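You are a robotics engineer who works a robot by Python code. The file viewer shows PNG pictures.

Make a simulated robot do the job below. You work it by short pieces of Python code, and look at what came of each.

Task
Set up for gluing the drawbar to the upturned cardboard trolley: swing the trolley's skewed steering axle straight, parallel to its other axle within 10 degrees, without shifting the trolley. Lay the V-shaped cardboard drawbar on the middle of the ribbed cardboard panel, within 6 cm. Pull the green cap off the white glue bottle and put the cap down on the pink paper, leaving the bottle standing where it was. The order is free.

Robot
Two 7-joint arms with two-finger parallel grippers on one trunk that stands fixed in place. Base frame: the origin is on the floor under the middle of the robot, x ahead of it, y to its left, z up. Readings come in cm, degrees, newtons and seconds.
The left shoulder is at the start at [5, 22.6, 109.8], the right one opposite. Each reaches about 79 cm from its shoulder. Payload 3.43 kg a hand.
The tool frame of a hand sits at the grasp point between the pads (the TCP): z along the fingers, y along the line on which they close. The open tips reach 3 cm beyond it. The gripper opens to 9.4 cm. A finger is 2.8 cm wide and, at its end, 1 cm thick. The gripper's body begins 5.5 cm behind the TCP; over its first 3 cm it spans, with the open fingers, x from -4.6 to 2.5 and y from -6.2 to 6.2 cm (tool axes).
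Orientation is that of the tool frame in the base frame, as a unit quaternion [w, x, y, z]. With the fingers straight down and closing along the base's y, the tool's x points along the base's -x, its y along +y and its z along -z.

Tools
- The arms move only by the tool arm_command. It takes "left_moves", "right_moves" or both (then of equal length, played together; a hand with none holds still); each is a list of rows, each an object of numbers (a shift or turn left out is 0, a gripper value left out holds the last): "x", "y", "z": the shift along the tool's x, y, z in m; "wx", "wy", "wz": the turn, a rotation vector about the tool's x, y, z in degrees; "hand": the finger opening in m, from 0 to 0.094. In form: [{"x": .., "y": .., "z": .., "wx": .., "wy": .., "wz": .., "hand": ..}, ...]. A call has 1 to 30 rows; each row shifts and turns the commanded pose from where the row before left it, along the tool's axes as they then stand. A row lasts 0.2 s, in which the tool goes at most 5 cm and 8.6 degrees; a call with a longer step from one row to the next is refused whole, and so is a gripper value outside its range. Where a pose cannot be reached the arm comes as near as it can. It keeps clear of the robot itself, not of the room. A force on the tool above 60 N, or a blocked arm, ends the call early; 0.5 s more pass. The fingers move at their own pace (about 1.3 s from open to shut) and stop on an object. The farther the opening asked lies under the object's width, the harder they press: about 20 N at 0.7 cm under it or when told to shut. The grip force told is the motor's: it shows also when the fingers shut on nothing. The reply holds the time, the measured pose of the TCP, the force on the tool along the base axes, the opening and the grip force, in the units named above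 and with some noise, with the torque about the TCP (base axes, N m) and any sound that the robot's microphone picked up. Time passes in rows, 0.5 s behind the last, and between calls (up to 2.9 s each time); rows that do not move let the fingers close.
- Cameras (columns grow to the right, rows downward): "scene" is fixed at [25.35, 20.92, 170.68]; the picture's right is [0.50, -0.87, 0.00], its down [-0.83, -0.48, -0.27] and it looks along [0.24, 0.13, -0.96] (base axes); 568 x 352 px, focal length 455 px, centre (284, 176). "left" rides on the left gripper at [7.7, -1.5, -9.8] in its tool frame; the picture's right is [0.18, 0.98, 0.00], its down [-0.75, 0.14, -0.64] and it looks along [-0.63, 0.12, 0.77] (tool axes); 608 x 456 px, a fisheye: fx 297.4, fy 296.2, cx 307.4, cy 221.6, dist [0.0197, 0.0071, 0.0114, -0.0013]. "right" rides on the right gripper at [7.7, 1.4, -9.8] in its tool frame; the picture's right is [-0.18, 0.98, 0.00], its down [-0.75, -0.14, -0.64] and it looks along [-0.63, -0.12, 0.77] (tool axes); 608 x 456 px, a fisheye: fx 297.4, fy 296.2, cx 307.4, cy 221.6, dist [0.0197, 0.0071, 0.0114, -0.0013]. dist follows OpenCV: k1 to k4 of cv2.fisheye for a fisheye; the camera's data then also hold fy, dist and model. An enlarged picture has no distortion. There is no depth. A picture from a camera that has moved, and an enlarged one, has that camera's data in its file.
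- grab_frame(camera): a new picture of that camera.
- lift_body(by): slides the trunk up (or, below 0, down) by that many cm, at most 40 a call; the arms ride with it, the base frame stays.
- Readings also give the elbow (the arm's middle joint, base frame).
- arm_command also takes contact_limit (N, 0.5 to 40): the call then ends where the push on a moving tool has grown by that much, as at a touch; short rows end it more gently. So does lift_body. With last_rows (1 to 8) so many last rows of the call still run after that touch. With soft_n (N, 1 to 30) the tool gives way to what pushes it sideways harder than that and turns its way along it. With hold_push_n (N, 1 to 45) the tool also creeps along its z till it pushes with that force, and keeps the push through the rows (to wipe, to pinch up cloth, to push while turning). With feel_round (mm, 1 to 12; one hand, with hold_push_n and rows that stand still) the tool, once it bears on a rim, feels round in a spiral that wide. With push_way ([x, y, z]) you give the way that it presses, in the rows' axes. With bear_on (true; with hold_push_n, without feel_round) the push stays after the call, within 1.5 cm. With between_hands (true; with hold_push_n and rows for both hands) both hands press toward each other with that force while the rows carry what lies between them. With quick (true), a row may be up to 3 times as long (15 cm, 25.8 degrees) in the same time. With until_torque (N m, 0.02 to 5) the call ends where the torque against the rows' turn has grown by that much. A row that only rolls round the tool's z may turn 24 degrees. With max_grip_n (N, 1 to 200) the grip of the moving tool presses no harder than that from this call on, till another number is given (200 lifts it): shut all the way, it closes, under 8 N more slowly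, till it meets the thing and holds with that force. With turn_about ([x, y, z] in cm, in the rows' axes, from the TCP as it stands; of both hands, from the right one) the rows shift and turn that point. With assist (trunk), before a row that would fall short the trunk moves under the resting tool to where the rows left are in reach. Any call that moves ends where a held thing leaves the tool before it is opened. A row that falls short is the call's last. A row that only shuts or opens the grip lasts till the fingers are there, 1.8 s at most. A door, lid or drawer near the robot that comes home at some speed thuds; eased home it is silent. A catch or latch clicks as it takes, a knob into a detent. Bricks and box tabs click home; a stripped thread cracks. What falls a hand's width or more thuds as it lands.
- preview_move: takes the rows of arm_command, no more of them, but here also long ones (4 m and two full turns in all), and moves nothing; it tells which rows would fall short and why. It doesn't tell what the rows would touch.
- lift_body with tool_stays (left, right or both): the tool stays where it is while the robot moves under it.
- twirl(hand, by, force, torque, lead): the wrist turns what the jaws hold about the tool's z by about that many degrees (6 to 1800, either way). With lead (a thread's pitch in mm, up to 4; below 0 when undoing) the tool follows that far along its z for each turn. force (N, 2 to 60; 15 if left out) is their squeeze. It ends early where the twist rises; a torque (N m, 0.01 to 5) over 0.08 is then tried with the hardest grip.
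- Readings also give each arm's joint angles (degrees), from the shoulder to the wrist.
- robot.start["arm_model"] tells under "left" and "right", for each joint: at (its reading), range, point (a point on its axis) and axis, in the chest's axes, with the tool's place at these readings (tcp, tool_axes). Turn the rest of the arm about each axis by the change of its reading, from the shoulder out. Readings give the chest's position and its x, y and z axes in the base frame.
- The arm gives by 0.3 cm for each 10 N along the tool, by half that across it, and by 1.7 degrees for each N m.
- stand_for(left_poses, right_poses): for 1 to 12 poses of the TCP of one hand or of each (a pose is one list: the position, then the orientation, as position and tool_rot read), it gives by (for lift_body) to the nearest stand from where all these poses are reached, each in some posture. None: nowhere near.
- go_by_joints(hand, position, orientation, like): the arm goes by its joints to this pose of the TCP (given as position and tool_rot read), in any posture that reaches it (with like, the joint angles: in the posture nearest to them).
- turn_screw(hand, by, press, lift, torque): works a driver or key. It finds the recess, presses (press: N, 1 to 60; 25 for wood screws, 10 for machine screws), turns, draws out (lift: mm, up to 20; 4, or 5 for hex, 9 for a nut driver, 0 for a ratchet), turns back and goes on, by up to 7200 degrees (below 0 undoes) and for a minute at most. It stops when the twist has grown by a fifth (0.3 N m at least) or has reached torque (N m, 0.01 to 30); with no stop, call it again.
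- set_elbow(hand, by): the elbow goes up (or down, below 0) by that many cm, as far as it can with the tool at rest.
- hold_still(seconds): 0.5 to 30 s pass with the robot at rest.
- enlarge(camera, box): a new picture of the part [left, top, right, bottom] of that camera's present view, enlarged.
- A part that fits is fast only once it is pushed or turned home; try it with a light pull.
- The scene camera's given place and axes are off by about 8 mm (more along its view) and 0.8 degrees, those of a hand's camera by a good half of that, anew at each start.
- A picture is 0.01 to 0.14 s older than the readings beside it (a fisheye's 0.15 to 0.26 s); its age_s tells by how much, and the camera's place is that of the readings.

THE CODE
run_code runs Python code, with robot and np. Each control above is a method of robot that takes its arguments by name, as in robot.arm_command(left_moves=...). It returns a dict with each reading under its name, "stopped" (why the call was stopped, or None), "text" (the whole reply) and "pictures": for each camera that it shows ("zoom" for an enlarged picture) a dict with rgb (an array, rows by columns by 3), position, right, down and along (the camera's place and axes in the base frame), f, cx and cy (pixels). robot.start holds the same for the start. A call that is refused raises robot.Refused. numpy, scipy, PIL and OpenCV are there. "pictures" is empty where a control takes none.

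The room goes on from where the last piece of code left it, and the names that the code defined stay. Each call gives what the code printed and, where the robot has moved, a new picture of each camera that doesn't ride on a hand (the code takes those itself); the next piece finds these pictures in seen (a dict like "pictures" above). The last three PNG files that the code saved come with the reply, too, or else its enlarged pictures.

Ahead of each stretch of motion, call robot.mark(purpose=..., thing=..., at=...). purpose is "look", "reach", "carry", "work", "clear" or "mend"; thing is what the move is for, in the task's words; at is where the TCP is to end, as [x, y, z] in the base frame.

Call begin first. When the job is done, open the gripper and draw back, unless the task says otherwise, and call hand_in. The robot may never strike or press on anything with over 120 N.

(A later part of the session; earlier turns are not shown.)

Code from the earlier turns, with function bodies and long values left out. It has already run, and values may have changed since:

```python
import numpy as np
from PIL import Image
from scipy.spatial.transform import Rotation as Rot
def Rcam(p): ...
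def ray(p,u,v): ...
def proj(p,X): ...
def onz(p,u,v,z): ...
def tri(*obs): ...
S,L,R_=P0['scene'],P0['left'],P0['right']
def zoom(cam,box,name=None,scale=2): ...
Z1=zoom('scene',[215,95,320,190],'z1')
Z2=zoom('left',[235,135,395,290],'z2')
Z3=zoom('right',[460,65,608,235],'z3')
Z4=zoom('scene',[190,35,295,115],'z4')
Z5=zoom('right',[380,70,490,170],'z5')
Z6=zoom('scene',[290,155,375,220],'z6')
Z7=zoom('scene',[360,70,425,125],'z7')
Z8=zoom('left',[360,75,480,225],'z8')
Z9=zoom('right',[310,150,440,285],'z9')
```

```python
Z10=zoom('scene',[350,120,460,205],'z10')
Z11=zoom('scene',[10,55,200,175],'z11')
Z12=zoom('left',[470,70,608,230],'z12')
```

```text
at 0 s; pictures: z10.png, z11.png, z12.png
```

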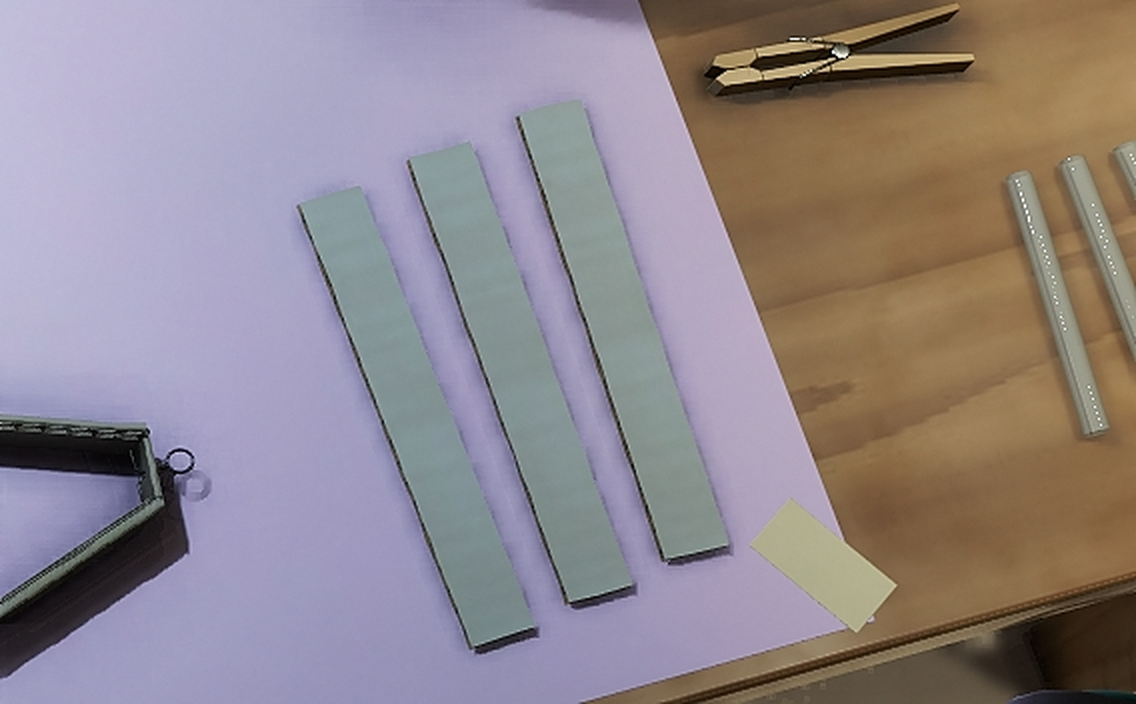

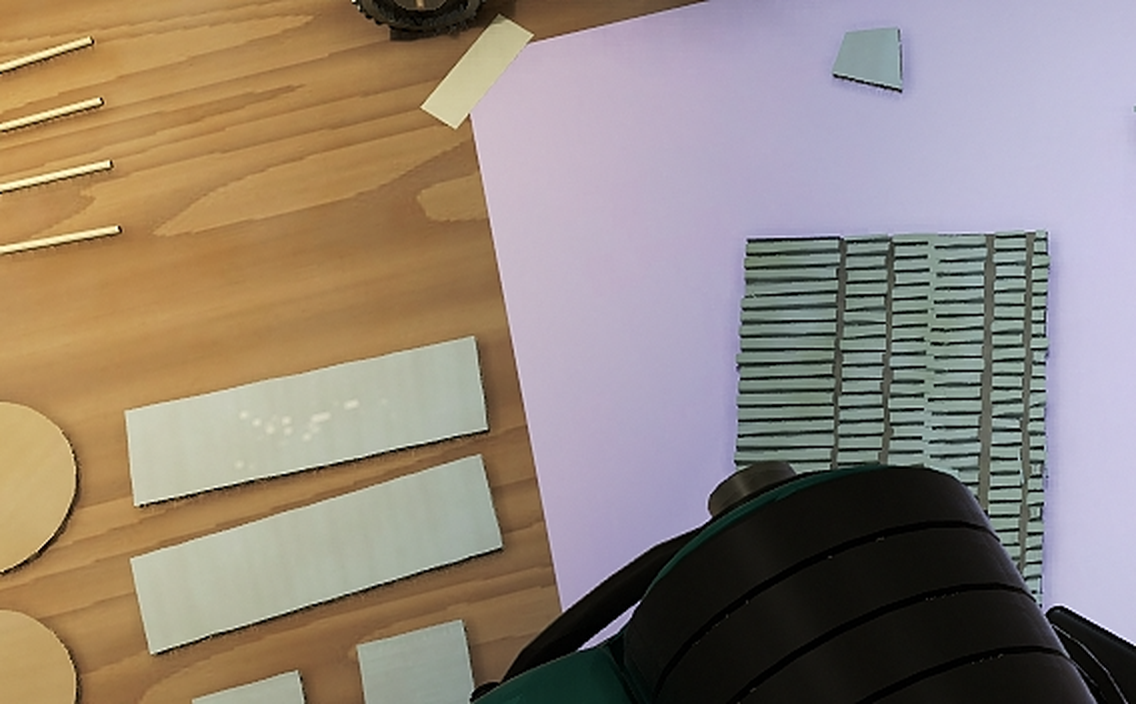

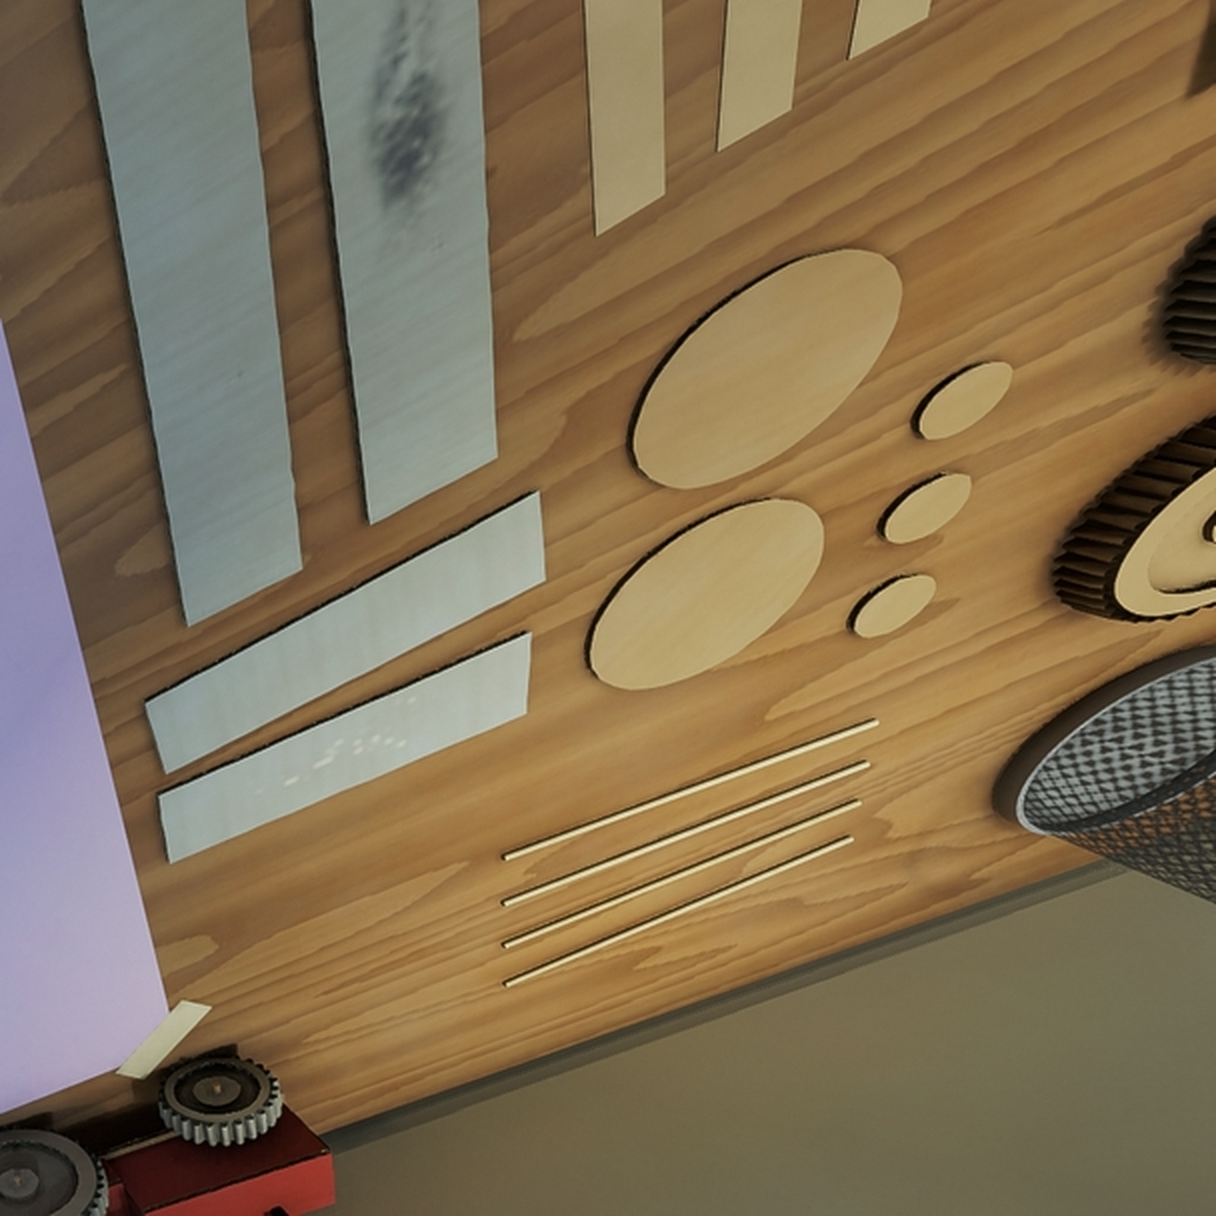

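```python
from scipy.optimize import least_squares
OBS={} # name -> list of (cam, pic, u, v)
def add(n,*o):
    OBS.setdefault(n,[])
    for cam,p,U,V in o: OBS[n].append((cam,p,U/2,V/2))
s_,l_,r_='scene','left','right'
add('t_fl',(s_,Z4,451,523),(l_,Z2,910,744),(r_,Z3,666,742))
add('t_fr',(s_,Z4,508,496),(l_,Z2,867,777),(r_,Z3,625,778))
add('t_nr',(s_,Z4,562,587),(l_,Z2,796,724),(r_,Z3,574,751))
add('t_nl',(s_,Z4,505,616),(l_,Z2,840,691),(r_,Z3,618,716))
add('p_fl',(s_,Z4,625,463),(l_,Z2,773,822))
add('p_fr',(s_,Z4,682,436),(l_,Z2,730,853))
add('p_nr',(s_,Z4,732,528),(l_,Z2,662,802))
add('p_nl',(s_,Z4,675,556),(l_,Z2,704,771))
add('T_nl',(s_,Z1,380,623),(l_,Z2,581,161),(r_,Z3,480,346))
add('T_nr',(s_,Z1,864,433),(l_,Z2,125,516),(r_,Z3,79,758),(r_,Z5,897,941))
add('T_fl',(s_,Z4,207,338),(r_,Z3,890,737))
add('T_fr',(s_,Z4,748,153),(r_,Z3,484,1010))
add('s1fl',(s_,Z10,301,205),(r_,Z9,839,494)); add('s1fr',(s_,Z10,360,186),(r_,Z9,782,555))
add('s1nr',(s_,Z10,536,628),(r_,Z9,279,270)); add('s1nl',(s_,Z10,474,647),(r_,Z9,335,198))
add('s3fl',(s_,Z10,520,116),(r_,Z9,644,714)); add('s3fr',(s_,Z10,581,99),(r_,Z9,591,767))
add('s3nr',(s_,Z10,729,545),(r_,Z9,134,489)); add('s3nl',(s_,Z10,666,559),(r_,Z9,190,430))
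add('g1',(s_,Z10,750,545),(r_,Z9,110,502)); add('g2',(s_,Z10,792,498),(r_,Z9,105,568))
add('sA1',(s_,Z11,474,336),(l_,Z12,169,862)); add('sA2',(s_,Z11,488,430),(l_,Z12,160,795))
add('sA3',(s_,Z11,135,505),(l_,Z12,531,632)); add('sA4',(s_,Z11,125,411),(l_,Z12,526,712))
add('sB1',(s_,Z11,481,454),(l_,Z12,165,773)); add('sB2',(s_,Z11,501,547),(l_,Z12,146,704))
add('sB3',(s_,Z11,151,653),(l_,Z12,539,491)); add('sB4',(s_,Z11,131,559),(l_,Z12,545,580))
add('g3',(s_,Z11,533,35),(l_,Z12,117,1072)); add('g4',(s_,Z11,455,128),(l_,Z12,182,1001)); add('g5',(s_,Z11,420,107),(l_,Z12,212,1007))
add('pan_fl',(s_,Z11,747,237),(l_,Z8,803,1059)); add('pan_fr',(s_,Z11,1047,231),(r_,Z3,1001,563))
add('ax_loop',(s_,Z1,402,438),(l_,Z2,592,432),(r_,Z3,603,509))
add('ax_far',(s_,Z1,610,167),(l_,Z2,477,755),(r_,Z3,432,818))
add('rax_loop',(s_,Z4,272,385),(l_,Z2,1093,875),(r_,Z3,951,760))
add('rax_r',(s_,Z4,669,253),(l_,Z2,768,1040))
add('d_farend',(s_,Z6,262,149),(r_,Z5,888,770)); add('d_farj',(s_,Z6,451,154),(r_,Z5,667,905))
add('d_nearj',(s_,Z6,531,472),(r_,Z5,428,673)); add('d_tab',(s_,Z6,298,519),(r_,Z5,679,427))
CAL={c:np.zeros(6) for c in (s_,l_,r_)}
def fix(cam,p,c=None):
    c=CAL[cam] if c is None else c
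    Rm=Rcam(p); U_,_,Vt=np.linalg.svd(Rm); Rm=U_@Vt
    q=dict(p); q['position']=np.array(p['position'])+Rm.T@c[:3]
    Rn=Rot.from_rotvec(np.radians(c[3:])).as_matrix()@Rm
    q['right'],q['down'],q['along']=Rn
    return q
def group(n):
    if n[:2] in('t_','p_'): return 'deck'
    if n[0]=='g': return 'paper'
    if n[0]=='s': return 'strip'
    return None
ZPRIOR={}
def bundle(verbose=True):
    names=list(OBS); X0=[tri(*[(fix(c,p),u,v) for c,p,u,v in OBS[n]])[0] for n in names]
    def res(x):
        cal={c:x[6*i:6*i+6] for i,c in enumerate((s_,l_,r_))}; zg=dict(deck=x[18],paper=x[19],strip=x[20]); X=x[21:].reshape(-1,3); out=[]
        cache={}
        for n,Xi in zip(names,X):
            for c,p,u,v in OBS[n]:
                k=id(p)
                if k not in cache: cache[k]=fix(c,p,cal[c])
                q=cache[k]; d=np.linalg.norm(Xi-q['position'])
                out+=list((proj(q,Xi)-[u,v])/q['f']*d/0.07)
            g=group(n)
            if g: out.append((Xi[2]-zg[g])/0.05)
        out+=list(cal[s_][:3]/[.45,.45,.8])+list(cal[s_][3:]/.5)
        for c in(l_,r_): out+=list(cal[c][:3]/.28)+list(cal[c][3:]/.3)
        out.append((zg['strip']-zg['paper']-0.25)/0.1)
        for g,(z,sg) in ZPRIOR.items(): out.append((zg[g]-z)/sg)
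        return np.array(out)
    x0=np.r_[CAL[s_],CAL[l_],CAL[r_],76,75,75.3,np.ravel(X0)]
    r=least_squares(res,x0,loss='soft_l1',f_scale=2.)
    for i,c in enumerate((s_,l_,r_)): CAL[c]=r.x[6*i:6*i+6]
    PT=dict(zip(names,r.x[21:].reshape(-1,3)))
    cov=np.linalg.inv(r.jac.T@r.jac)
    print('rms',np.sqrt(np.mean(r.fun**2)),CAL,'z',r.x[18:21],np.sqrt(np.diag(cov))[18:24])
    if verbose:
        for n in names: print(n,PT[n],tri(*[(fix(c,p),u,v) for c,p,u,v in OBS[n]])[1])
    return PT
PT=bundle()
```

```text
rms 0.39987442979272814 {'scene': array([ 0.14,  0.05,  0.01,  0.27, -0.93, -0.11]), 'left': array([-0.12,  0.04, -0.5 ,  0.24, -0.01,  0.39]), 'right': array([ 0.26, -0.09,  0.39, -0.23,  0.13, -0.32])} z [77.23 76.39 76.62] [0.64 0.64 0.63 0.51 0.46 0.64]
t_fl [59.01 52.18 77.2 ] [0.04, 0.03, 0.03]
t_fr [60.35 51.37 77.24] [0.01, 0.0, 0.01]
t_nr [58.8  48.9  77.23] [0.04, 0.02, 0.06]
t_nl [57.47 49.76 77.25] [0.02, 0.02, 0.03]
p_fl [62.6  49.26 77.23] [0.01, 0.01]
p_fr [64.   48.37 77.23] [0.02, 0.02]
p_nr [62.42 45.98 77.23] [0.0, 0.0]
p_nl [61.03 46.85 77.23] [0.01, 0.01]
T_nl [43.72 39.76 76.98] [0.07, 0.06, 0.03]
T_nr [55.54 30.41 77.12] [0.03, 0.02, 0.01, 0.02]
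T_fl [60.35 60.36 77.24] [0.04, 0.04]
T_fr [71.82 50.98 77.32] [0.0, 0.0]
s1fl [64.55 18.94 76.62] [0.0, 0.0]
s1fr [65.84 17.83 76.63] [0.02, 0.02]
s1nr [57.28  8.57 76.62] [0.0, 0.0]
s1nl [56.01  9.74 76.62] [0.02, 0.02]
s3fl [69.72 14.98 76.62] [0.0, 0.0]
s3fr [71.   13.79 76.63] [0.01, 0.01]
s3nr [61.75  5.16 76.62] [0.01, 0.01]
s3nl [60.58  6.44 76.62] [0.01, 0.01]
g1 [62.12  4.64 76.4 ] [0.02, 0.02]
g2 [63.79  4.24 76.39] [0.01, 0.01]
sA1 [40.04 77.04 76.62] [0.01, 0.01]
sA2 [37.22 74.42 76.63] [0.02, 0.02]
sA3 [28.36 83.89 76.62] [0.0, 0.0]
sA4 [31.12 86.5  76.62] [0.01, 0.01]
sB1 [36.3  74.03 76.62] [0.0, 0.0]
sB2 [33.75 71.25 76.63] [0.03, 0.03]
sB3 [24.07 79.85 76.62] [0.01, 0.01]
sB4 [26.61 82.72 76.63] [0.0, 0.0]
g3 [51.55 82.75 76.39] [0.03, 0.03]
g4 [46.82 82.96 76.4 ] [0.02, 0.02]
g5 [46.87 84.66 76.39] [0.02, 0.02]
pan_fl [48.55 70.55 76.54] [0.01, 0.01]
pan_fr [54.33 60.78 76.55] [0.08, 0.08]
ax_loop [47.39 40.8  82.2 ] [0.05, 0.04, 0.05]
ax_far [57.18 39.9  82.31] [0.06, 0.04, 0.03]
rax_loop [58.17 56.21 82.23] [0.02, 0.01, 0.01]
rax_r [65.97 49.64 82.36] [0.01, 0.01]
d_farend [51.98 29.26 77.76] [0.0, 0.0]
d_farj [53.71 25.98 77.84] [0.0, 0.0]
d_nearj [48.85 21.6  77.87] [0.01, 0.01]
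d_tab [45.83 25.08 77.72] [0.01, 0.01]
at 0 s; pictures: none, as the robot has not moved
```

```python
def T2(*o): return tri(*[(fix(c,p),U/2,V/2) for c,p,U,V in o])
def OZ(c,p,U,V,z): return onz(fix(c,p),U/2,V/2,z)
print('label top-left',T2((s_,Z7,478,384),(r_,Z9,1030,978)))
print('label band bottom-left',T2((s_,Z7,459,419),(r_,Z9,1010,926)))
print('low band top-left',T2((s_,Z7,416,504),(r_,Z9,957,806)))
print('low band bottom-left',T2((s_,Z7,405,524),(r_,Z9,945,783)))
print('100ml 1',T2((s_,Z7,520,564),(r_,Z9,853,812)))
print('ml l',T2((s_,Z7,612,559),(r_,Z9,790,853)))
print('P',T2((s_,Z7,524,447),(r_,Z9,962,958)))
print('C',T2((s_,Z7,486,481),(r_,Z9,953,890)))
for z in (86,87,88,89,90,91,92): print(z,'cap top',OZ(s_,Z7,742,141,z),'collar top',OZ(s_,Z7,690,232,z))
for U,V in[(398,500),(420,562),(510,590),(600,583),(660,560)]: print('base',OZ(s_,Z7,U,V,76.7))
Z13=zoom('left',[170,230,225,280],'z13')
for n,(U,V) in dict(a=(262,149),a2=(262,168),b=(804,176),b2=(800,194),c=(826,280),c2=(815,270),d=(531,472),e=(365,555),e2=(372,575),ring=(845,222),t1=(222,238),t2=(296,524)).items(): print(n,OZ(s_,Z6,U,V,77.85))
for n,(U,V) in dict(nr=(232,412),nl=(776,214),fl=(803,1059)).items(): print('panel',n,OZ(l_,Z8,U,V,76.7))
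```

```text
label top-left (array([72.14, 21.17, 83.08]), [0.04, 0.04])
label band bottom-left (array([72.13, 21.2 , 81.7 ]), [0.01, 0.01])
low band top-left (array([72.17, 21.17, 78.16]), [0.01, 0.01])
low band bottom-left (array([72.12, 21.15, 77.47]), [0.02, 0.02])
100ml 1 (array([72.23, 19.1 , 77.87]), [0.01, 0.01])
ml l (array([73.01, 17.76, 78.06]), [0.03, 0.03])
P (array([71.74, 19.99, 82.67]), [0.07, 0.07])
C (array([71.79, 20.31, 80.85]), [0.01, 0.01])
86 cap top [76.5  19.37 86.  ] collar top [74.63 19.4  86.  ]
87 cap top [75.9  19.38 87.  ] collar top [74.05 19.42 87.  ]
88 cap top [75.3 19.4 88. ] collar top [73.47 19.44 88.  ]
89 cap top [74.69 19.42 89.  ] collar top [72.89 19.45 89.  ]
90 cap top [74.09 19.43 90.  ] collar top [72.31 19.47 90.  ]
91 cap top [73.48 19.45 91.  ] collar top [71.73 19.48 91.  ]
92 cap top [72.88 19.47 92.  ] collar top [71.14 19.5  92.  ]
base [72.83 21.48 76.7 ]
base [71.97 20.63 76.7 ]
base [72.28 19.03 76.7 ]
base [73.19 17.72 76.7 ]
base [74.1 17.  76.7]
a [51.95 29.25 77.85]
a2 [51.61 29.07 77.85]
b [56.75 19.74 77.85]
b2 [56.38 19.64 77.85]
c [55.08 18.4  77.85]
c2 [55.15 18.68 77.85]
d [48.83 21.61 77.85]
e [45.81 23.62 77.85]
e2 [45.54 23.32 77.85]
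ring [56.31 18.61 77.85]
t1 [49.97 29.06 77.85]
t2 [45.69 25.06 77.85]
panel nr [34.69 48.53 76.7 ]
panel nl [28.64 58.21 76.7 ]
panel fl [48.46 70.43 76.7 ]
at 0 s; pictures: z13.png
```

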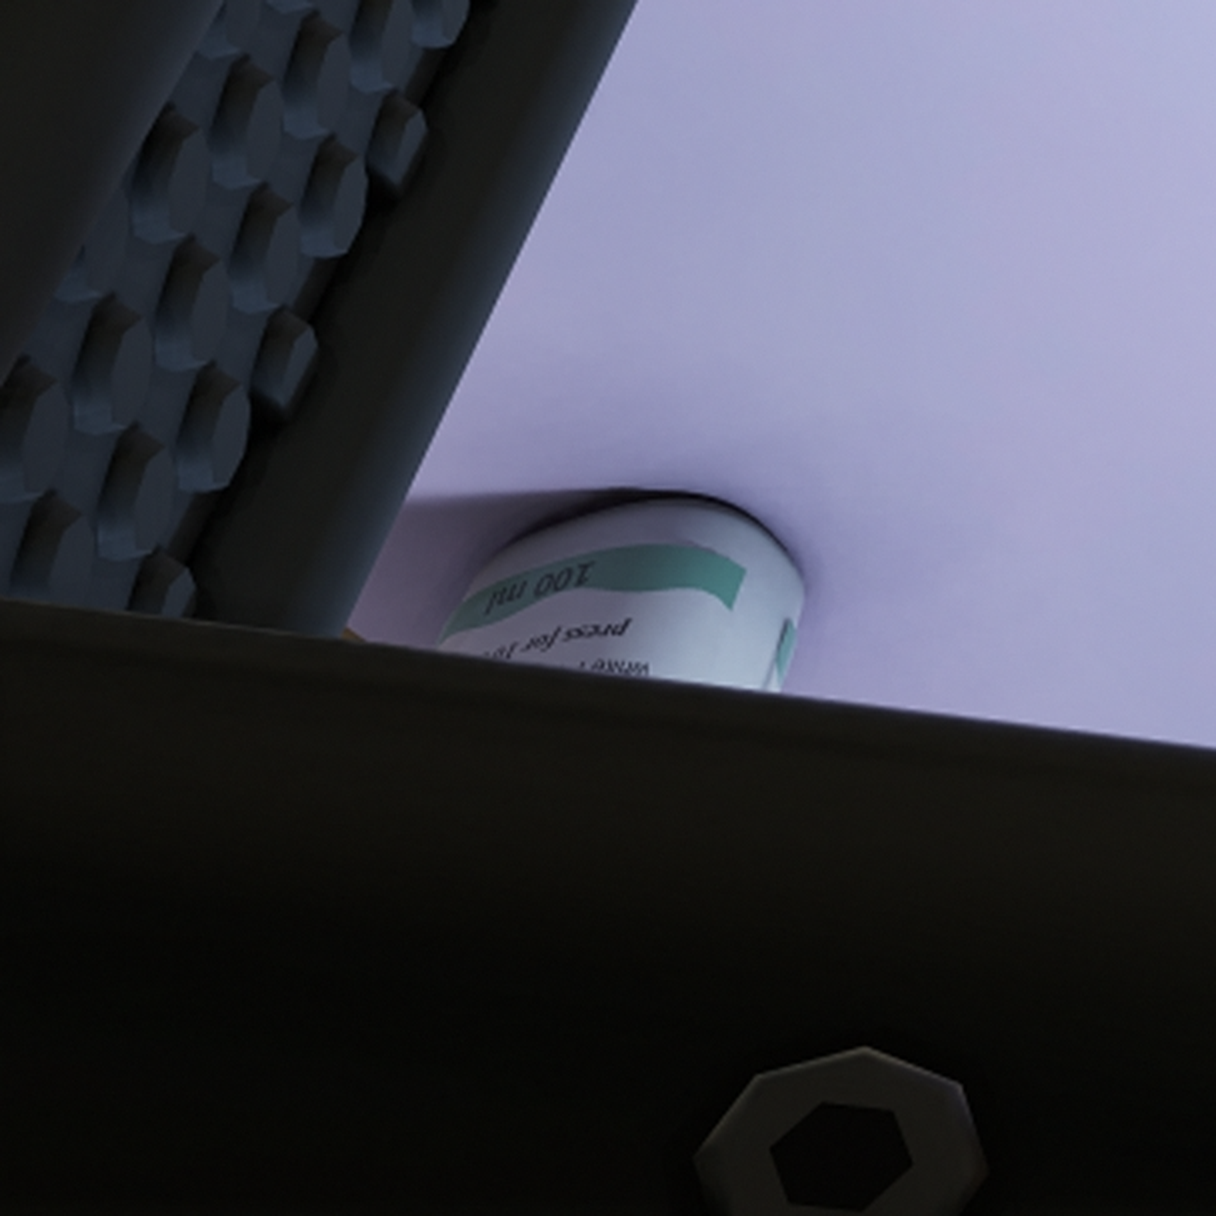

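```python
from scipy.spatial.transform import Slerp
def q2R(q): return Rot.from_quat([q[1],q[2],q[3],q[0]]).as_matrix()
def R2q(R):
    q=Rot.from_matrix(R).as_quat(); return [float(q[3]),float(q[0]),float(q[1]),float(q[2])]
def ori(head,pitch,up=False):
    # fingers point to heading, pitched down; camera below/behind (up=False) or on top
    h,p=np.radians([head,pitch]); z=np.array([np.cos(h)*np.cos(p),np.sin(h)*np.cos(p),-np.sin(p)])
    y=np.array([-np.sin(h),np.cos(h),0.])
    if up: y=-y
    return np.c_[np.cross(y,z),y,z]
ST=dict(robot.start)
def pose(h): return np.array(ST[h+'_position'],float),q2R(ST[h+'_tool_rot'])
def row(a,b,hand=None):
    d=a[1].T@(np.array(b[0])-a[0])/100; w=np.degrees(Rot.from_matrix(a[1].T@b[1]).as_rotvec())
    r=dict(x=d[0],y=d[1],z=d[2],wx=w[0],wy=w[1],wz=w[2])
    if hand is not None: r['hand']=hand/100
    return {k:float(v) for k,v in r.items()}
def rows(h,poses,start=None):
    a=start or pose(h); out=[]
    for b in poses:
        out.append(row(a,b,b[2] if len(b)>2 else None)); a=(np.array(b[0],float),b[1])
    return out
cap=np.array([73.9,19.43,89.0]); sh=np.array([5,-22.56,97.3]); d=cap-sh; D=np.linalg.norm(d); d/=D
hd=np.degrees(np.arctan2(d[1],d[0])); pt=-np.degrees(np.arcsin(d[2])); print(D,hd,pt)
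for r in (76,77,78,78.5,79):
    for up in (False,True):
        o=robot.stand_for(right_poses=[list(map(float,sh+d*r))+R2q(ori(hd,pt,up))])
        print(r,up,{k:v for k,v in o.items() if k in('text','by')})
G1=zoom('scene',[110,125,260,295],'g1'); G2=zoom('scene',[360,190,530,330],'g2')
```

```text
81.11263834939658 31.359548658000847 5.873176116767585
76 False {'text': 'by: None', 'by': None}
76 True {'text': 'by: None', 'by': None}
77 False {'text': 'by: None', 'by': None}
77 True {'text': 'by: None', 'by': None}
78 False {'text': 'by: None', 'by': None}
78 True {'text': 'by: None', 'by': None}
78.5 False {'text': 'by: None', 'by': None}
78.5 True {'text': 'by: None', 'by': None}
79 False {'text': 'by: None', 'by': None}
79 True {'text': 'by: None', 'by': None}
at 0 s; pictures: scene, g1.png, g2.png
```

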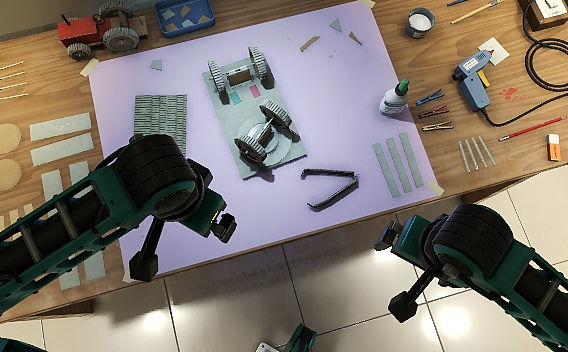

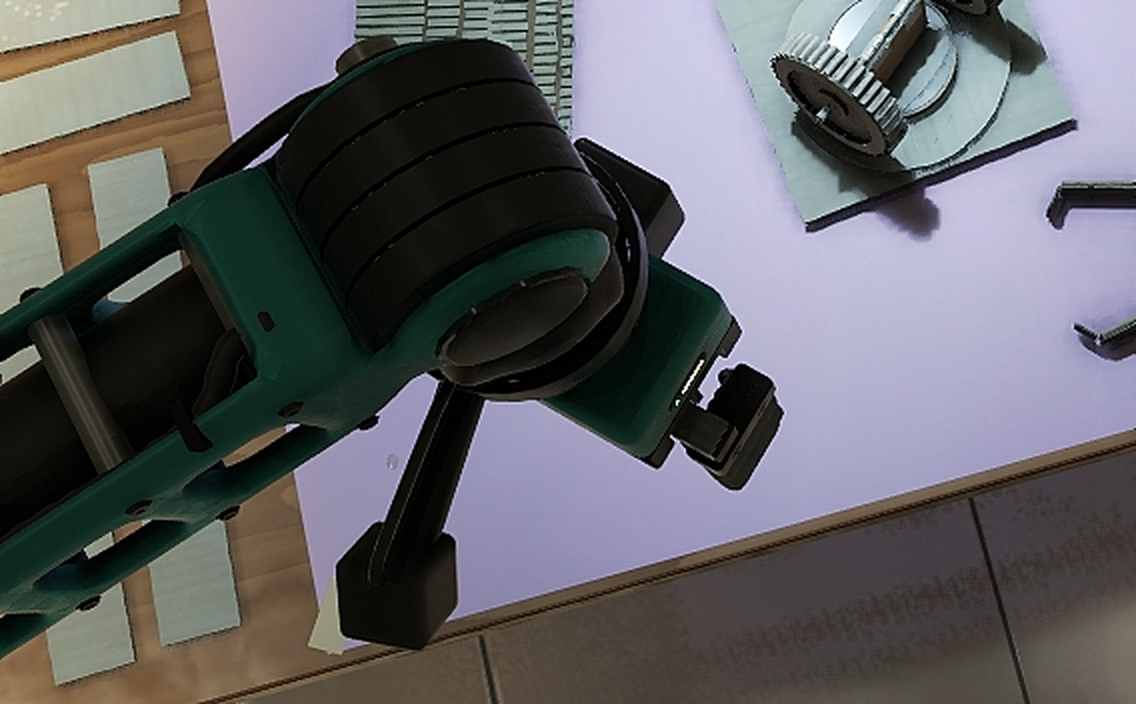

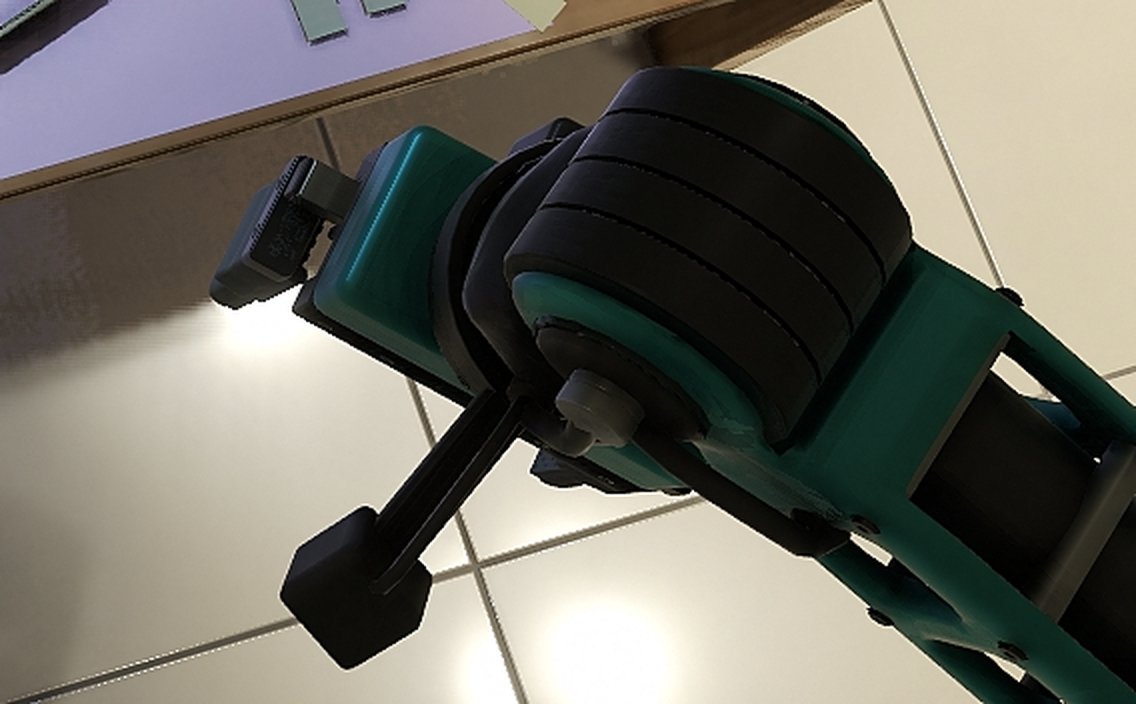

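```python
sh2=np.array([5,-22.56,109.8])
for r in (70,73,75,76,77,78,78.7):
    for up in (False,):
        o=robot.preview_move(right_moves=rows('right',[(sh2+d*r,ori(hd,pt,up))]))
        print(r,up,o['text'])
print(o.keys())
for r in (70,72,74,75):
    o=robot.stand_for(right_poses=[list(map(float,sh+d*r))+R2q(ori(hd,pt,False))]); print(r,o['text'])
```

```text
70 False right hand would fall short: row 1 (row 1: joint 5 at its end (1 is at the shoulder); short by 2.2 cm and 8.0 degrees; another posture of the arm reaches the last pose; with assist the robot looks for a place from which the rows are in reach)
73 False right hand would fall short: row 1 (row 1: joint 5 at its end (1 is at the shoulder); short by 1.6 cm and 6.0 degrees; another posture of the arm reaches the last pose; with assist the robot looks for a place from which the rows are in reach)
75 False right hand would fall short: row 1 (row 1: joint 5 at its end (1 is at the shoulder); short by 2.2 cm and 6.0 degrees; another posture of the arm reaches the last pose; with assist the robot looks for a place from which the rows are in reach)
76 False right hand would fall short: row 1 (row 1: joint 5 at its end (1 is at the shoulder); short by 1.9 cm and 6.0 degrees; another posture of the arm reaches the last pose; with assist the robot looks for a place from which the rows are in reach)
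77 False right hand would fall short: row 1 (row 1: joint 5 at its end (1 is at the shoulder); short by 1.8 cm and 5.0 degrees; another posture of the arm reaches the last pose; with assist the robot looks for a place from which the rows are in reach)
78 False right hand would fall short: row 1 (row 1: joint 5 at its end (1 is at the shoulder); short by 1.7 cm and 5.0 degrees; another posture of the arm reaches the last pose; with assist the robot looks for a place from which the rows are in reach)
78.7 False right hand would fall short: row 1 (row 1: joint 5 at its end (1 is at the shoulder); short by 1.5 cm and 4.0 degrees; another posture of the arm reaches the last pose; with assist the robot looks for a place from which the rows are in reach)
dict_keys(['stopped', 'text', 'right hand would fall short', 'pictures'])
70 by: -10.0
72 by: -10.0
74 by: -10.0
75 by: -10.0
at 0 s; pictures: scene
```

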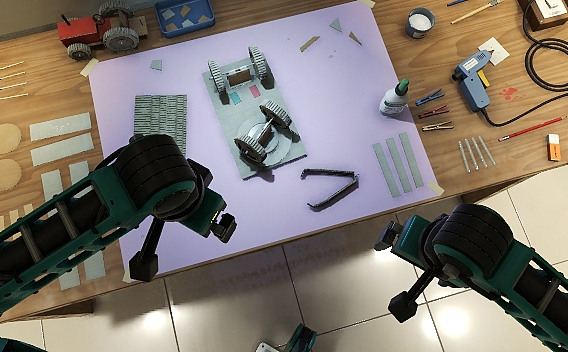

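```python
AM=robot.start['arm_model']
def fk(h,q,chest=(0,0,109.82)):
    m=AM[h]; R=np.eye(3); t=np.zeros(3); pts=[]
    for i in range(7):
        p=np.array(m['point'][i]); a=np.array(m['axis'][i]); a=a/np.linalg.norm(a)
        pts.append(R@p+t+chest)
        Ri=Rot.from_rotvec(a*np.radians(q[i]-m['at'][i])).as_matrix()
        t=t+R@(p-Ri@p); R=R@Ri
    return R@np.array(m['tcp'])+t+chest, R@np.array(m['tool_axes']).T, np.array(pts)
q=np.array(AM['right']['at'])
for j4 in (2,5,10,15,20,30):
    q2=q.copy(); q2[3]=j4; p,Rr,pts=fk('right',q2); print(j4,np.linalg.norm(pts[5]-pts[1]),np.linalg.norm(p-pts[5]))
def path(keys,step=3.0,ang=7.0):
    # keys: (pos,R[,hand]); straight pieces cut in short steps
    out=[]
    for a,b in zip(keys[:-1],keys[1:]):
        n=int(np.ceil(max(np.linalg.norm(np.array(b[0])-a[0])/step,np.degrees(Rot.from_matrix(a[1].T@b[1]).magnitude())/ang,1)))
        sl=Slerp([0,1],Rot.from_matrix([a[1],b[1]]))
        for i in range(1,n+1): out.append((np.array(a[0])+(np.array(b[0])-a[0])*i/n,sl(i/n).as_matrix()))
    return out
col=np.array([73.9,19.43,86.5]); d=col-sh; D=np.linalg.norm(d); d/=D
hd=np.degrees(np.arctan2(d[1],d[0])); pt=-np.degrees(np.arcsin(d[2])); print(D,hd,pt)
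for mid in [(55,45),(60,35),(45,45)]:
    ks=[(sh2+d*62+[0,0,0],ori(mid[0],mid[1])),(sh2+d*72,ori(hd+12,pt+14)),(sh2+d*76,ori(hd+6,pt+8))]+[(sh2+d*r,ori(hd+1,pt+3)) for r in (77.5,78,78.5,79,79.5,80,81)]
    o=robot.preview_move(right_moves=rows('right',ks)); print(mid,o['text'])
```

```text
2 59.836978322143814 19.000010526312877
5 59.89388307631568 19.00001052631287
10 59.89752340943956 19.00001052631287
15 59.787175402678386 19.000010526312888
20 59.56304927636681 19.000010526312874
30 58.77538653469922 19.000010526312867
81.40644999015741 31.359548658000847 7.623771217953104
(55, 45) right hand would fall short: row 8, 9, 10 (row 8: joint 2 at its end (1 is at the shoulder); short by 0.7 cm and 0.0 degrees; no clear posture reaches the last pose from here; with assist the robot looks for a place from which the rows are in reach)
(60, 35) right hand would fall short: row 8, 9, 10 (row 8: joint 2 at its end (1 is at the shoulder); short by 0.7 cm and 0.0 degrees; no clear posture reaches the last pose from here; with assist the robot looks for a place from which the rows are in reach)
(45, 45) right hand would fall short: row 8, 9, 10 (row 8: joint 2 at its end (1 is at the shoulder); short by 0.7 cm and 0.0 degrees; no clear posture reaches the last pose from here; with assist the robot looks for a place from which the rows are in reach)
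at 0 s; pictures: scene
```

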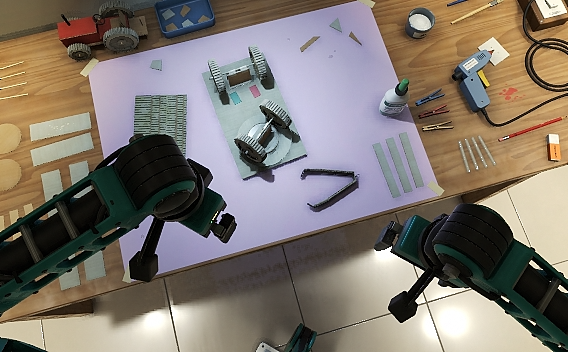

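```python
UP=np.array([0,0,12.5])
def test(lh,lp,lup=False,zc=89.4,past=1.9,lift=4):
    Rl=ori(lh,lp,lup); g=np.array([73.9,19.43,zc])-Rl[:,2]*past+UP
    Lk=[(np.array([50,30,108.]),ori(lh,80,lup),4),(g-Rl[:,2]*5,Rl,4),(g,Rl,4),(g,Rl,1.5),(g,Rl,1.5),(g,Rl,1.5),(g+[0,0,lift],Rl,1.5)]
    Rk=[(sh2+d*62,ori(55,45),5),(sh2+d*72,ori(hd+12,pt+14),5),(sh2+d*74,ori(hd+9,pt+10),5),(sh2+d*76,ori(hd+6,pt+6),5),(sh2+d*78.7,ori(hd+2,pt+2),5),(sh2+d*78.7,ori(hd+2,pt+2),2.7),(sh2+d*78.7,ori(hd+2,pt+2),2.7)]
    o=robot.preview_move(left_moves=rows('left',Lk),right_moves=rows('right',Rk)); print(lh,lp,lup,zc,past,o['text'])
for lh,lp in[(-3,55),(-20,55),(-30,50),(-3,60),(-20,40),(-40,45)]: test(lh,lp)
```

```text
-3 55 False 89.4 1.9 left hand would fall short: row 2, 3, 4, 5, 6, 7 (row 2: joint 1, 2 at its end (1 is at the shoulder); short by 7.2 cm and 8.0 degrees; another posture of the arm reaches the last pose; with assist the robot looks for a place from which the rows are in reach)
-20 55 False 89.4 1.9 left hand would fall short: row 2, 3, 4, 5, 6, 7 (row 2: joint 1, 2 at its end (1 is at the shoulder); short by 5.7 cm and 6.0 degrees; another posture of the arm reaches the last pose; with assist the robot looks for a place from which the rows are in reach)
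-30 50 False 89.4 1.9 left hand would fall short: row 2, 3, 4, 5, 6, 7 (row 2: joint 1, 2 at its end (1 is at the shoulder); short by 3.5 cm and 4.0 degrees; another posture of the arm reaches the last pose; with assist the robot looks for a place from which the rows are in reach)
-3 60 False 89.4 1.9 left hand would fall short: row 2, 3, 4, 5, 6, 7 (row 2: joint 1, 2 at its end (1 is at the shoulder); short by 9.2 cm and 8.0 degrees; the last pose is in reach with the trunk moved by 5.0 cm; with assist the robot looks for a place from which the rows are in reach)
-20 40 False 89.4 1.9 left hand would fall short: row 3, 4, 5, 6, 7 (row 3: joint 1, 2 at its end (1 is at the shoulder); short by 3.6 cm and 0.0 degrees; another posture of the arm reaches the last pose; with assist the robot looks for a place from which the rows are in reach)
-40 45 False 89.4 1.9 left hand would fall short: row 2, 3, 4, 5, 6, 7 (row 2: joint 1, 2 at its end (1 is at the shoulder); short by 2.3 cm and 3.0 degrees; another posture of the arm reaches the last pose; with assist the robot looks for a place from which the rows are in reach)
at 0 s; pictures: scene
```

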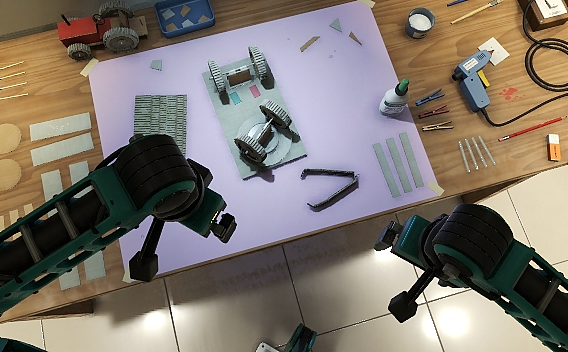

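```python
def route(off):
    o=np.array([0,0,off]); Rl=ori(-15,55); g=np.array([73.9,19.43,89.4])-Rl[:,2]*1.9+UP
    return [(np.array([51.5,20.3,88.])+o,ori(-26.5,90)),(np.array([51.5,20.3,79.8])+o,ori(-26.5,90)),(np.array([48,25,93.])+o,ori(-10,90)),(np.array([43.5,58,90.])+o,ori(50,90)),(np.array([43.5,58,80.])+o,ori(50,90)),(np.array([46,52,93.])+o,ori(25,90)),(np.array([53.6,40.2,92.])+o,ori(-5,90)),(np.array([53.6,40.2,83.])+o,ori(-5,90)),(np.array([53.6,40.2,83.])+o,ori(-40,90)),(np.array([53.6,40.2,93.])+o,ori(-40,90)),(g-Rl[:,2]*5,Rl),(g,Rl),(g+[0,0,4],Rl)]
for off in (0,12.5):
    print(off,robot.preview_move(left_moves=rows('left',route(off)))['text'])
def ik(h,P,R,q0,chest=(0,0,109.82),w=0.01):
    lo,hi=np.array(AM[h]['range']).T
    def f(q):
        p,Rr,_=fk(h,q,chest); return np.r_[p-P,np.degrees(Rot.from_matrix(R.T@Rr).as_rotvec())*0.3,w*(q-q0)]
    q=least_squares(f,np.clip(q0,lo+1.1,hi-1.1),bounds=(lo+1,hi-1)).x
    return q,np.linalg.norm(f(q)[:6])
q=np.array([90,30,80,70,80,-90,30.])
for P,R in route(12.5):
    q,e=ik('left',P,R,q); print(P-UP,q.round(0),round(e,2),'elbow',fk('left',q)[2][3]-UP)
```

```text
0 left hand would fall short: row 1, 2, 3, 11, 12, 13 (row 1: joint 1, 2 at its end (1 is at the shoulder); short by 1.2 cm and 1.0 degrees; another posture of the arm reaches the last pose; with assist the robot looks for a place from which the rows are in reach)
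12.5 left hand would fall short: row 11, 12, 13 (row 11: joint 1, 2 at its end (1 is at the shoulder); short by 8.5 cm and 14.0 degrees; another posture of the arm reaches the last pose; with assist the robot looks for a place from which the rows are in reach)
[51.5 20.3 88. ] [  83.   34.  -61.   83.   81. -114.   19.] 0.08 elbow [31.09 38.12 95.21]
[51.5 20.3 79.8] [  75.   36.  -64.   86.   76. -106.   18.] 0.01 elbow [29.95 38.99 91.41]
[48. 25. 93.] [  95.   45.  -69.   89.   93. -114.   35.] 0.02 elbow [27.73 42.66 99.91]
[43.5 58.  90. ] [  95.   71.  -72.   61.   80. -111.   39.] 0.01 elbow [16.79 50.59 98.97]
[43.5 58.  80. ] [ 82.  75. -76.  66.  85. -95.  41.] 0.01 elbow [14.92 51.34 96.47]
[46. 52. 93.] [ 100.   65.  -74.   65.   83. -114.   24.] 0.02 elbow [ 19.08  49.4  100.24]
[53.6 40.2 92. ] [  98.   49.  -75.   61.   84. -111.    7.] 0.01 elbow [ 26.23  44.12 100.75]
[53.6 40.2 83. ] [  88.   52.  -76.   68.   84. -100.    9.] 0.01 elbow [25.05 45.47 96.98]
[53.6 40.2 83. ] [  88.   53.  -77.   68.   85. -100.  -25.] 0.02 elbow [25.02 45.51 97.1 ]
[53.6 40.2 93. ] [  99.   48.  -76.   60.   85. -111.  -28.] 0.01 elbow [ 26.34  43.9  101.38]
[70.08 20.45 95.05] [ 96.  23. -71.  48.  74. -75.   9.] 0.02 elbow [ 33.4   32.91 101.05]
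[72.85 19.71 90.96] [ 94.  17. -72.  37.  74. -69.   3.] 0.02 elbow [34.51 29.67 99.77]
[72.85 19.71 94.96] [ 98.  14. -71.  30.  75. -72.   0.] 0.02 elbow [ 34.56  28.02 102.22]
at 0 s; pictures: scene
```

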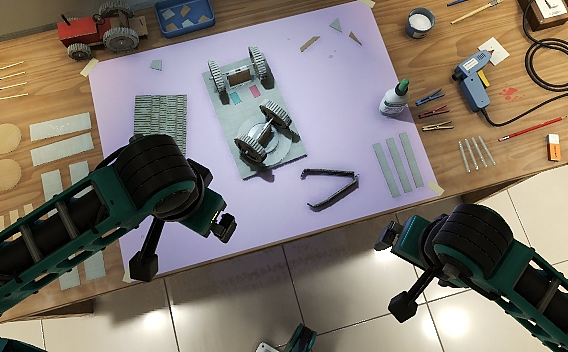

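```python
q0=np.array(ST['left_joint angles'])
Ppre=np.array([50.9,20.55,89.]); Rg=ori(-26.5,90)
for seed in ([70,35,-60,80,70,-90,20],[70,45,-50,80,90,-90,20],[80,35,-75,80,90,-90,20]):
    q1,e=ik('left',Ppre,Rg,np.array(seed,float)); print(q1.round(0),e,'elbow',fk('left',q1)[2][3])
q1,e=ik('left',Ppre,Rg,np.array([70,35,-60,80,70,-90,20.]))
for t in np.linspace(0,1,9):
    p,Rr,pts=fk('left',q0+(q1-q0)*t); print(round(t,2),p,Rr[:,2],'elbow',pts[3],'wrist',pts[5])
```

```text
[  70.   37.  -64.   87.   74. -102.   18.] 0.0036680009480144046 elbow [ 29.11  39.53 102.19]
[  72.   38.  -66.   87.   75. -101.   19.] 0.008323925038445774 elbow [ 29.14  39.72 102.74]
[ 81.  40. -80.  87.  83. -94.  20.] 0.005221713240763186 elbow [ 29.32  40.54 106.29]
0.0 [ 30.07  36.71 111.13] [ 0. -0. -1.] elbow [  3.99  49.26 124.44] wrist [ 30.06  36.76 130.13]
0.12 [ 31.52  40.24 108.28] [ 0.04 -0.11 -0.99] elbow [  3.86  51.48 119.28] wrist [ 30.71  42.23 127.16]
0.25 [ 33.45  42.08 104.35] [ 0.06 -0.19 -0.98] elbow [  5.1   52.71 114.1 ] wrist [ 32.32  45.73 122.97]
0.38 [35.98 41.96 99.99] [ 0.05 -0.26 -0.96] elbow [  7.63  52.9  109.34] wrist [ 35.04  46.86 118.33]
0.5 [39.03 39.91 95.86] [ 0.02 -0.29 -0.96] elbow [ 11.24  52.04 105.4 ] wrist [ 38.65  45.48 114.02]
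0.62 [42.31 36.22 92.47] [-0.02 -0.29 -0.96] elbow [ 15.6   50.18 102.59] wrist [ 42.65  41.71 110.66]
0.75 [45.5  31.39 90.15] [-0.05 -0.24 -0.97] elbow [ 20.32  47.39 101.1 ] wrist [ 46.42  35.92 108.58]
0.88 [48.39 25.99 89.  ] [-0.05 -0.14 -0.99] elbow [ 24.97  43.79 101.  ] wrist [ 49.32  28.65 107.79]
1.0 [50.9  20.55 89.  ] [ 0. -0. -1.] elbow [ 29.11  39.53 102.19] wrist [ 50.9   20.55 108.  ]
at 0 s; pictures: none, as the robot has not moved
```

```python
def upd(o):
    ST.update({k:v for k,v in o.items() if k!='pictures'}); return o
def show(o,hs=('left','right')):
    print('stopped:',o.get('stopped'),'t',o.get('t'),'chest',o.get('chest position'))
    for h in hs:
        print(h,o[h+'_position'],o[h+'_tool_rot'],'F',o[h+'_wrist_force'],'T',o[h+'_wrist_torque'],'w',o[h+'_grip_width'],o[h+'_finger_force'],'q',o[h+'_joint angles'],'elb',o[h+'_elbow'])
    extra=[l for l in o['text'].split('\n') if not l.startswith(('left_','right_','chest','t:','trunk'))]
    if extra: print(extra)
def grab(c,name=None):
    p=robot.grab_frame(camera=c)['pictures'][c]
    if name:
        im=Image.fromarray(p['rgb']); im.resize((im.width*2,im.height*2),Image.LANCZOS).save(name+'.png')
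    return p
Ppre=np.array([50.9,20.55,93.])
q1,e=ik('left',Ppre,Rg,np.array([80,40,-75,85,82,-98,20.])); print(q1,e)
robot.mark(purpose='reach',thing='V-shaped cardboard drawbar',at=[50.9,20.55,79.7])
o=upd(robot.go_by_joints(hand='left',position=list(map(float,Ppre)),orientation=R2q(Rg),like=list(map(float,q1)))); show(o)
L1=grab('left','l1')
```

```text
[  82.08   39.2   -74.27   87.37   83.28 -100.34   20.22] 0.0009583979205210768
stopped: None t 3.1 chest [-0.09, 0.0, 109.27]
left [51.02, 20.54, 93.09] [-0.001, 0.227, 0.974, 0.001] F [-0.7, -0.1, -0.7] T [0.03, 0.02, -0.01] w 9.4 0.2 q [81.8, 38.6, -72.7, 86.8, 82.9, -101.9, 20.2] elb [30.07, 40.15, 106.43]
right [40.54, 6.44, 106.82] [0.0, -0.001, 1.0, -0.001] F [0.4, 0.6, -0.3] T [0.01, 0.02, 0.01] w 9.39 0.0 q [106.1, 1.3, -78.7, 79.0, -76.0, 104.1, -99.1] elb [34.18, -21.21, 117.97]
at 3 s; pictures: scene, l1.png
```

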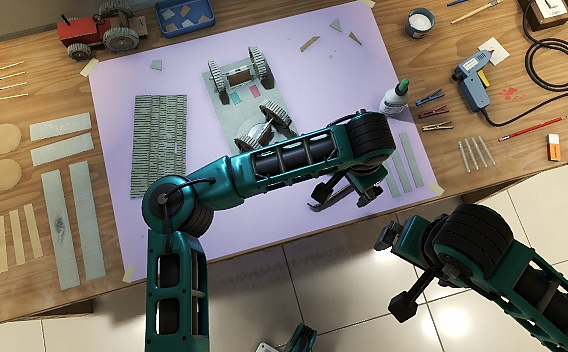

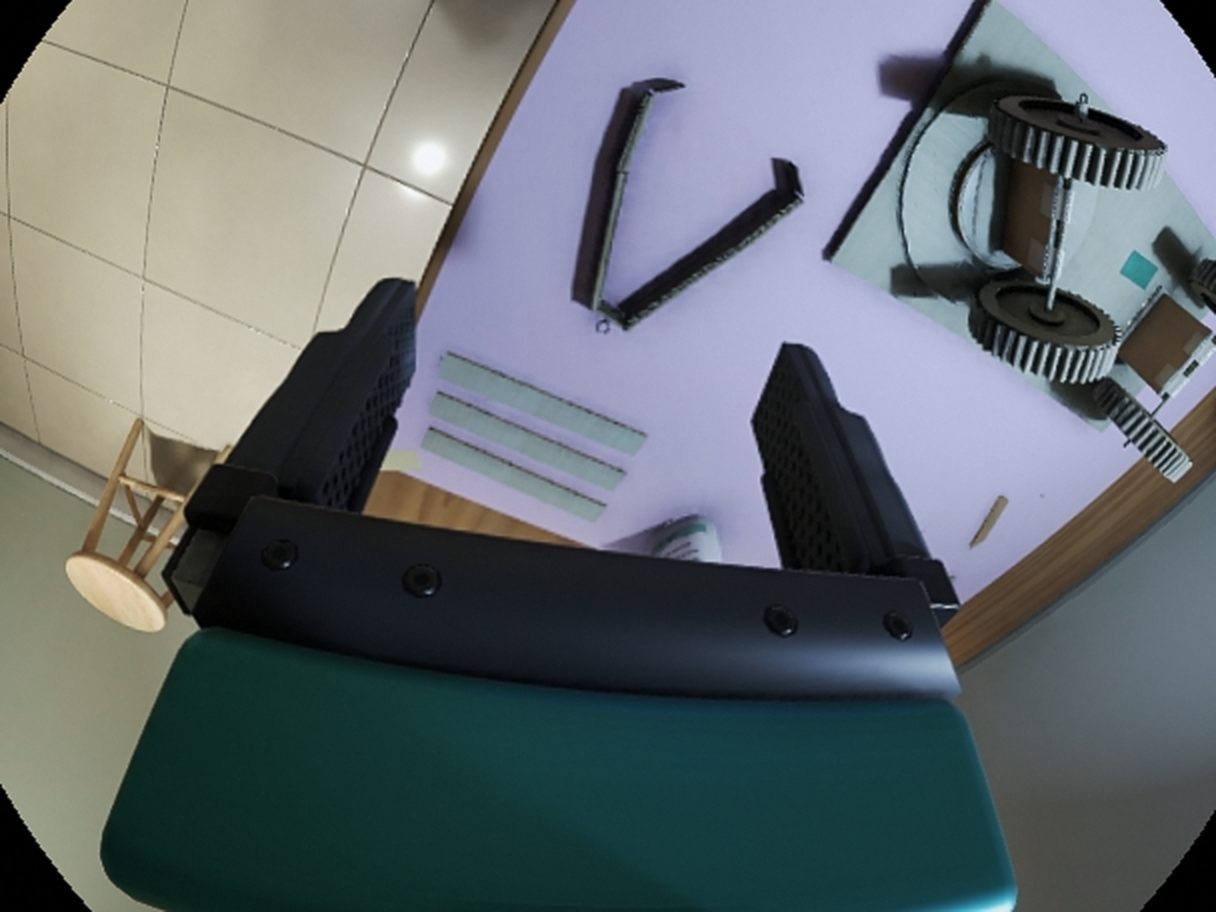

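```python
A1=zoom('left',[270,25,425,180],'a1'); A2=zoom('left',[400,0,608,230],'a2'); A3=zoom('left',[185,160,375,290],'a3')
print(L1['position'])
```

```text
[ 43.45  22.53 102.78]
at 3 s; pictures: a1.png, a2.png, a3.png
```

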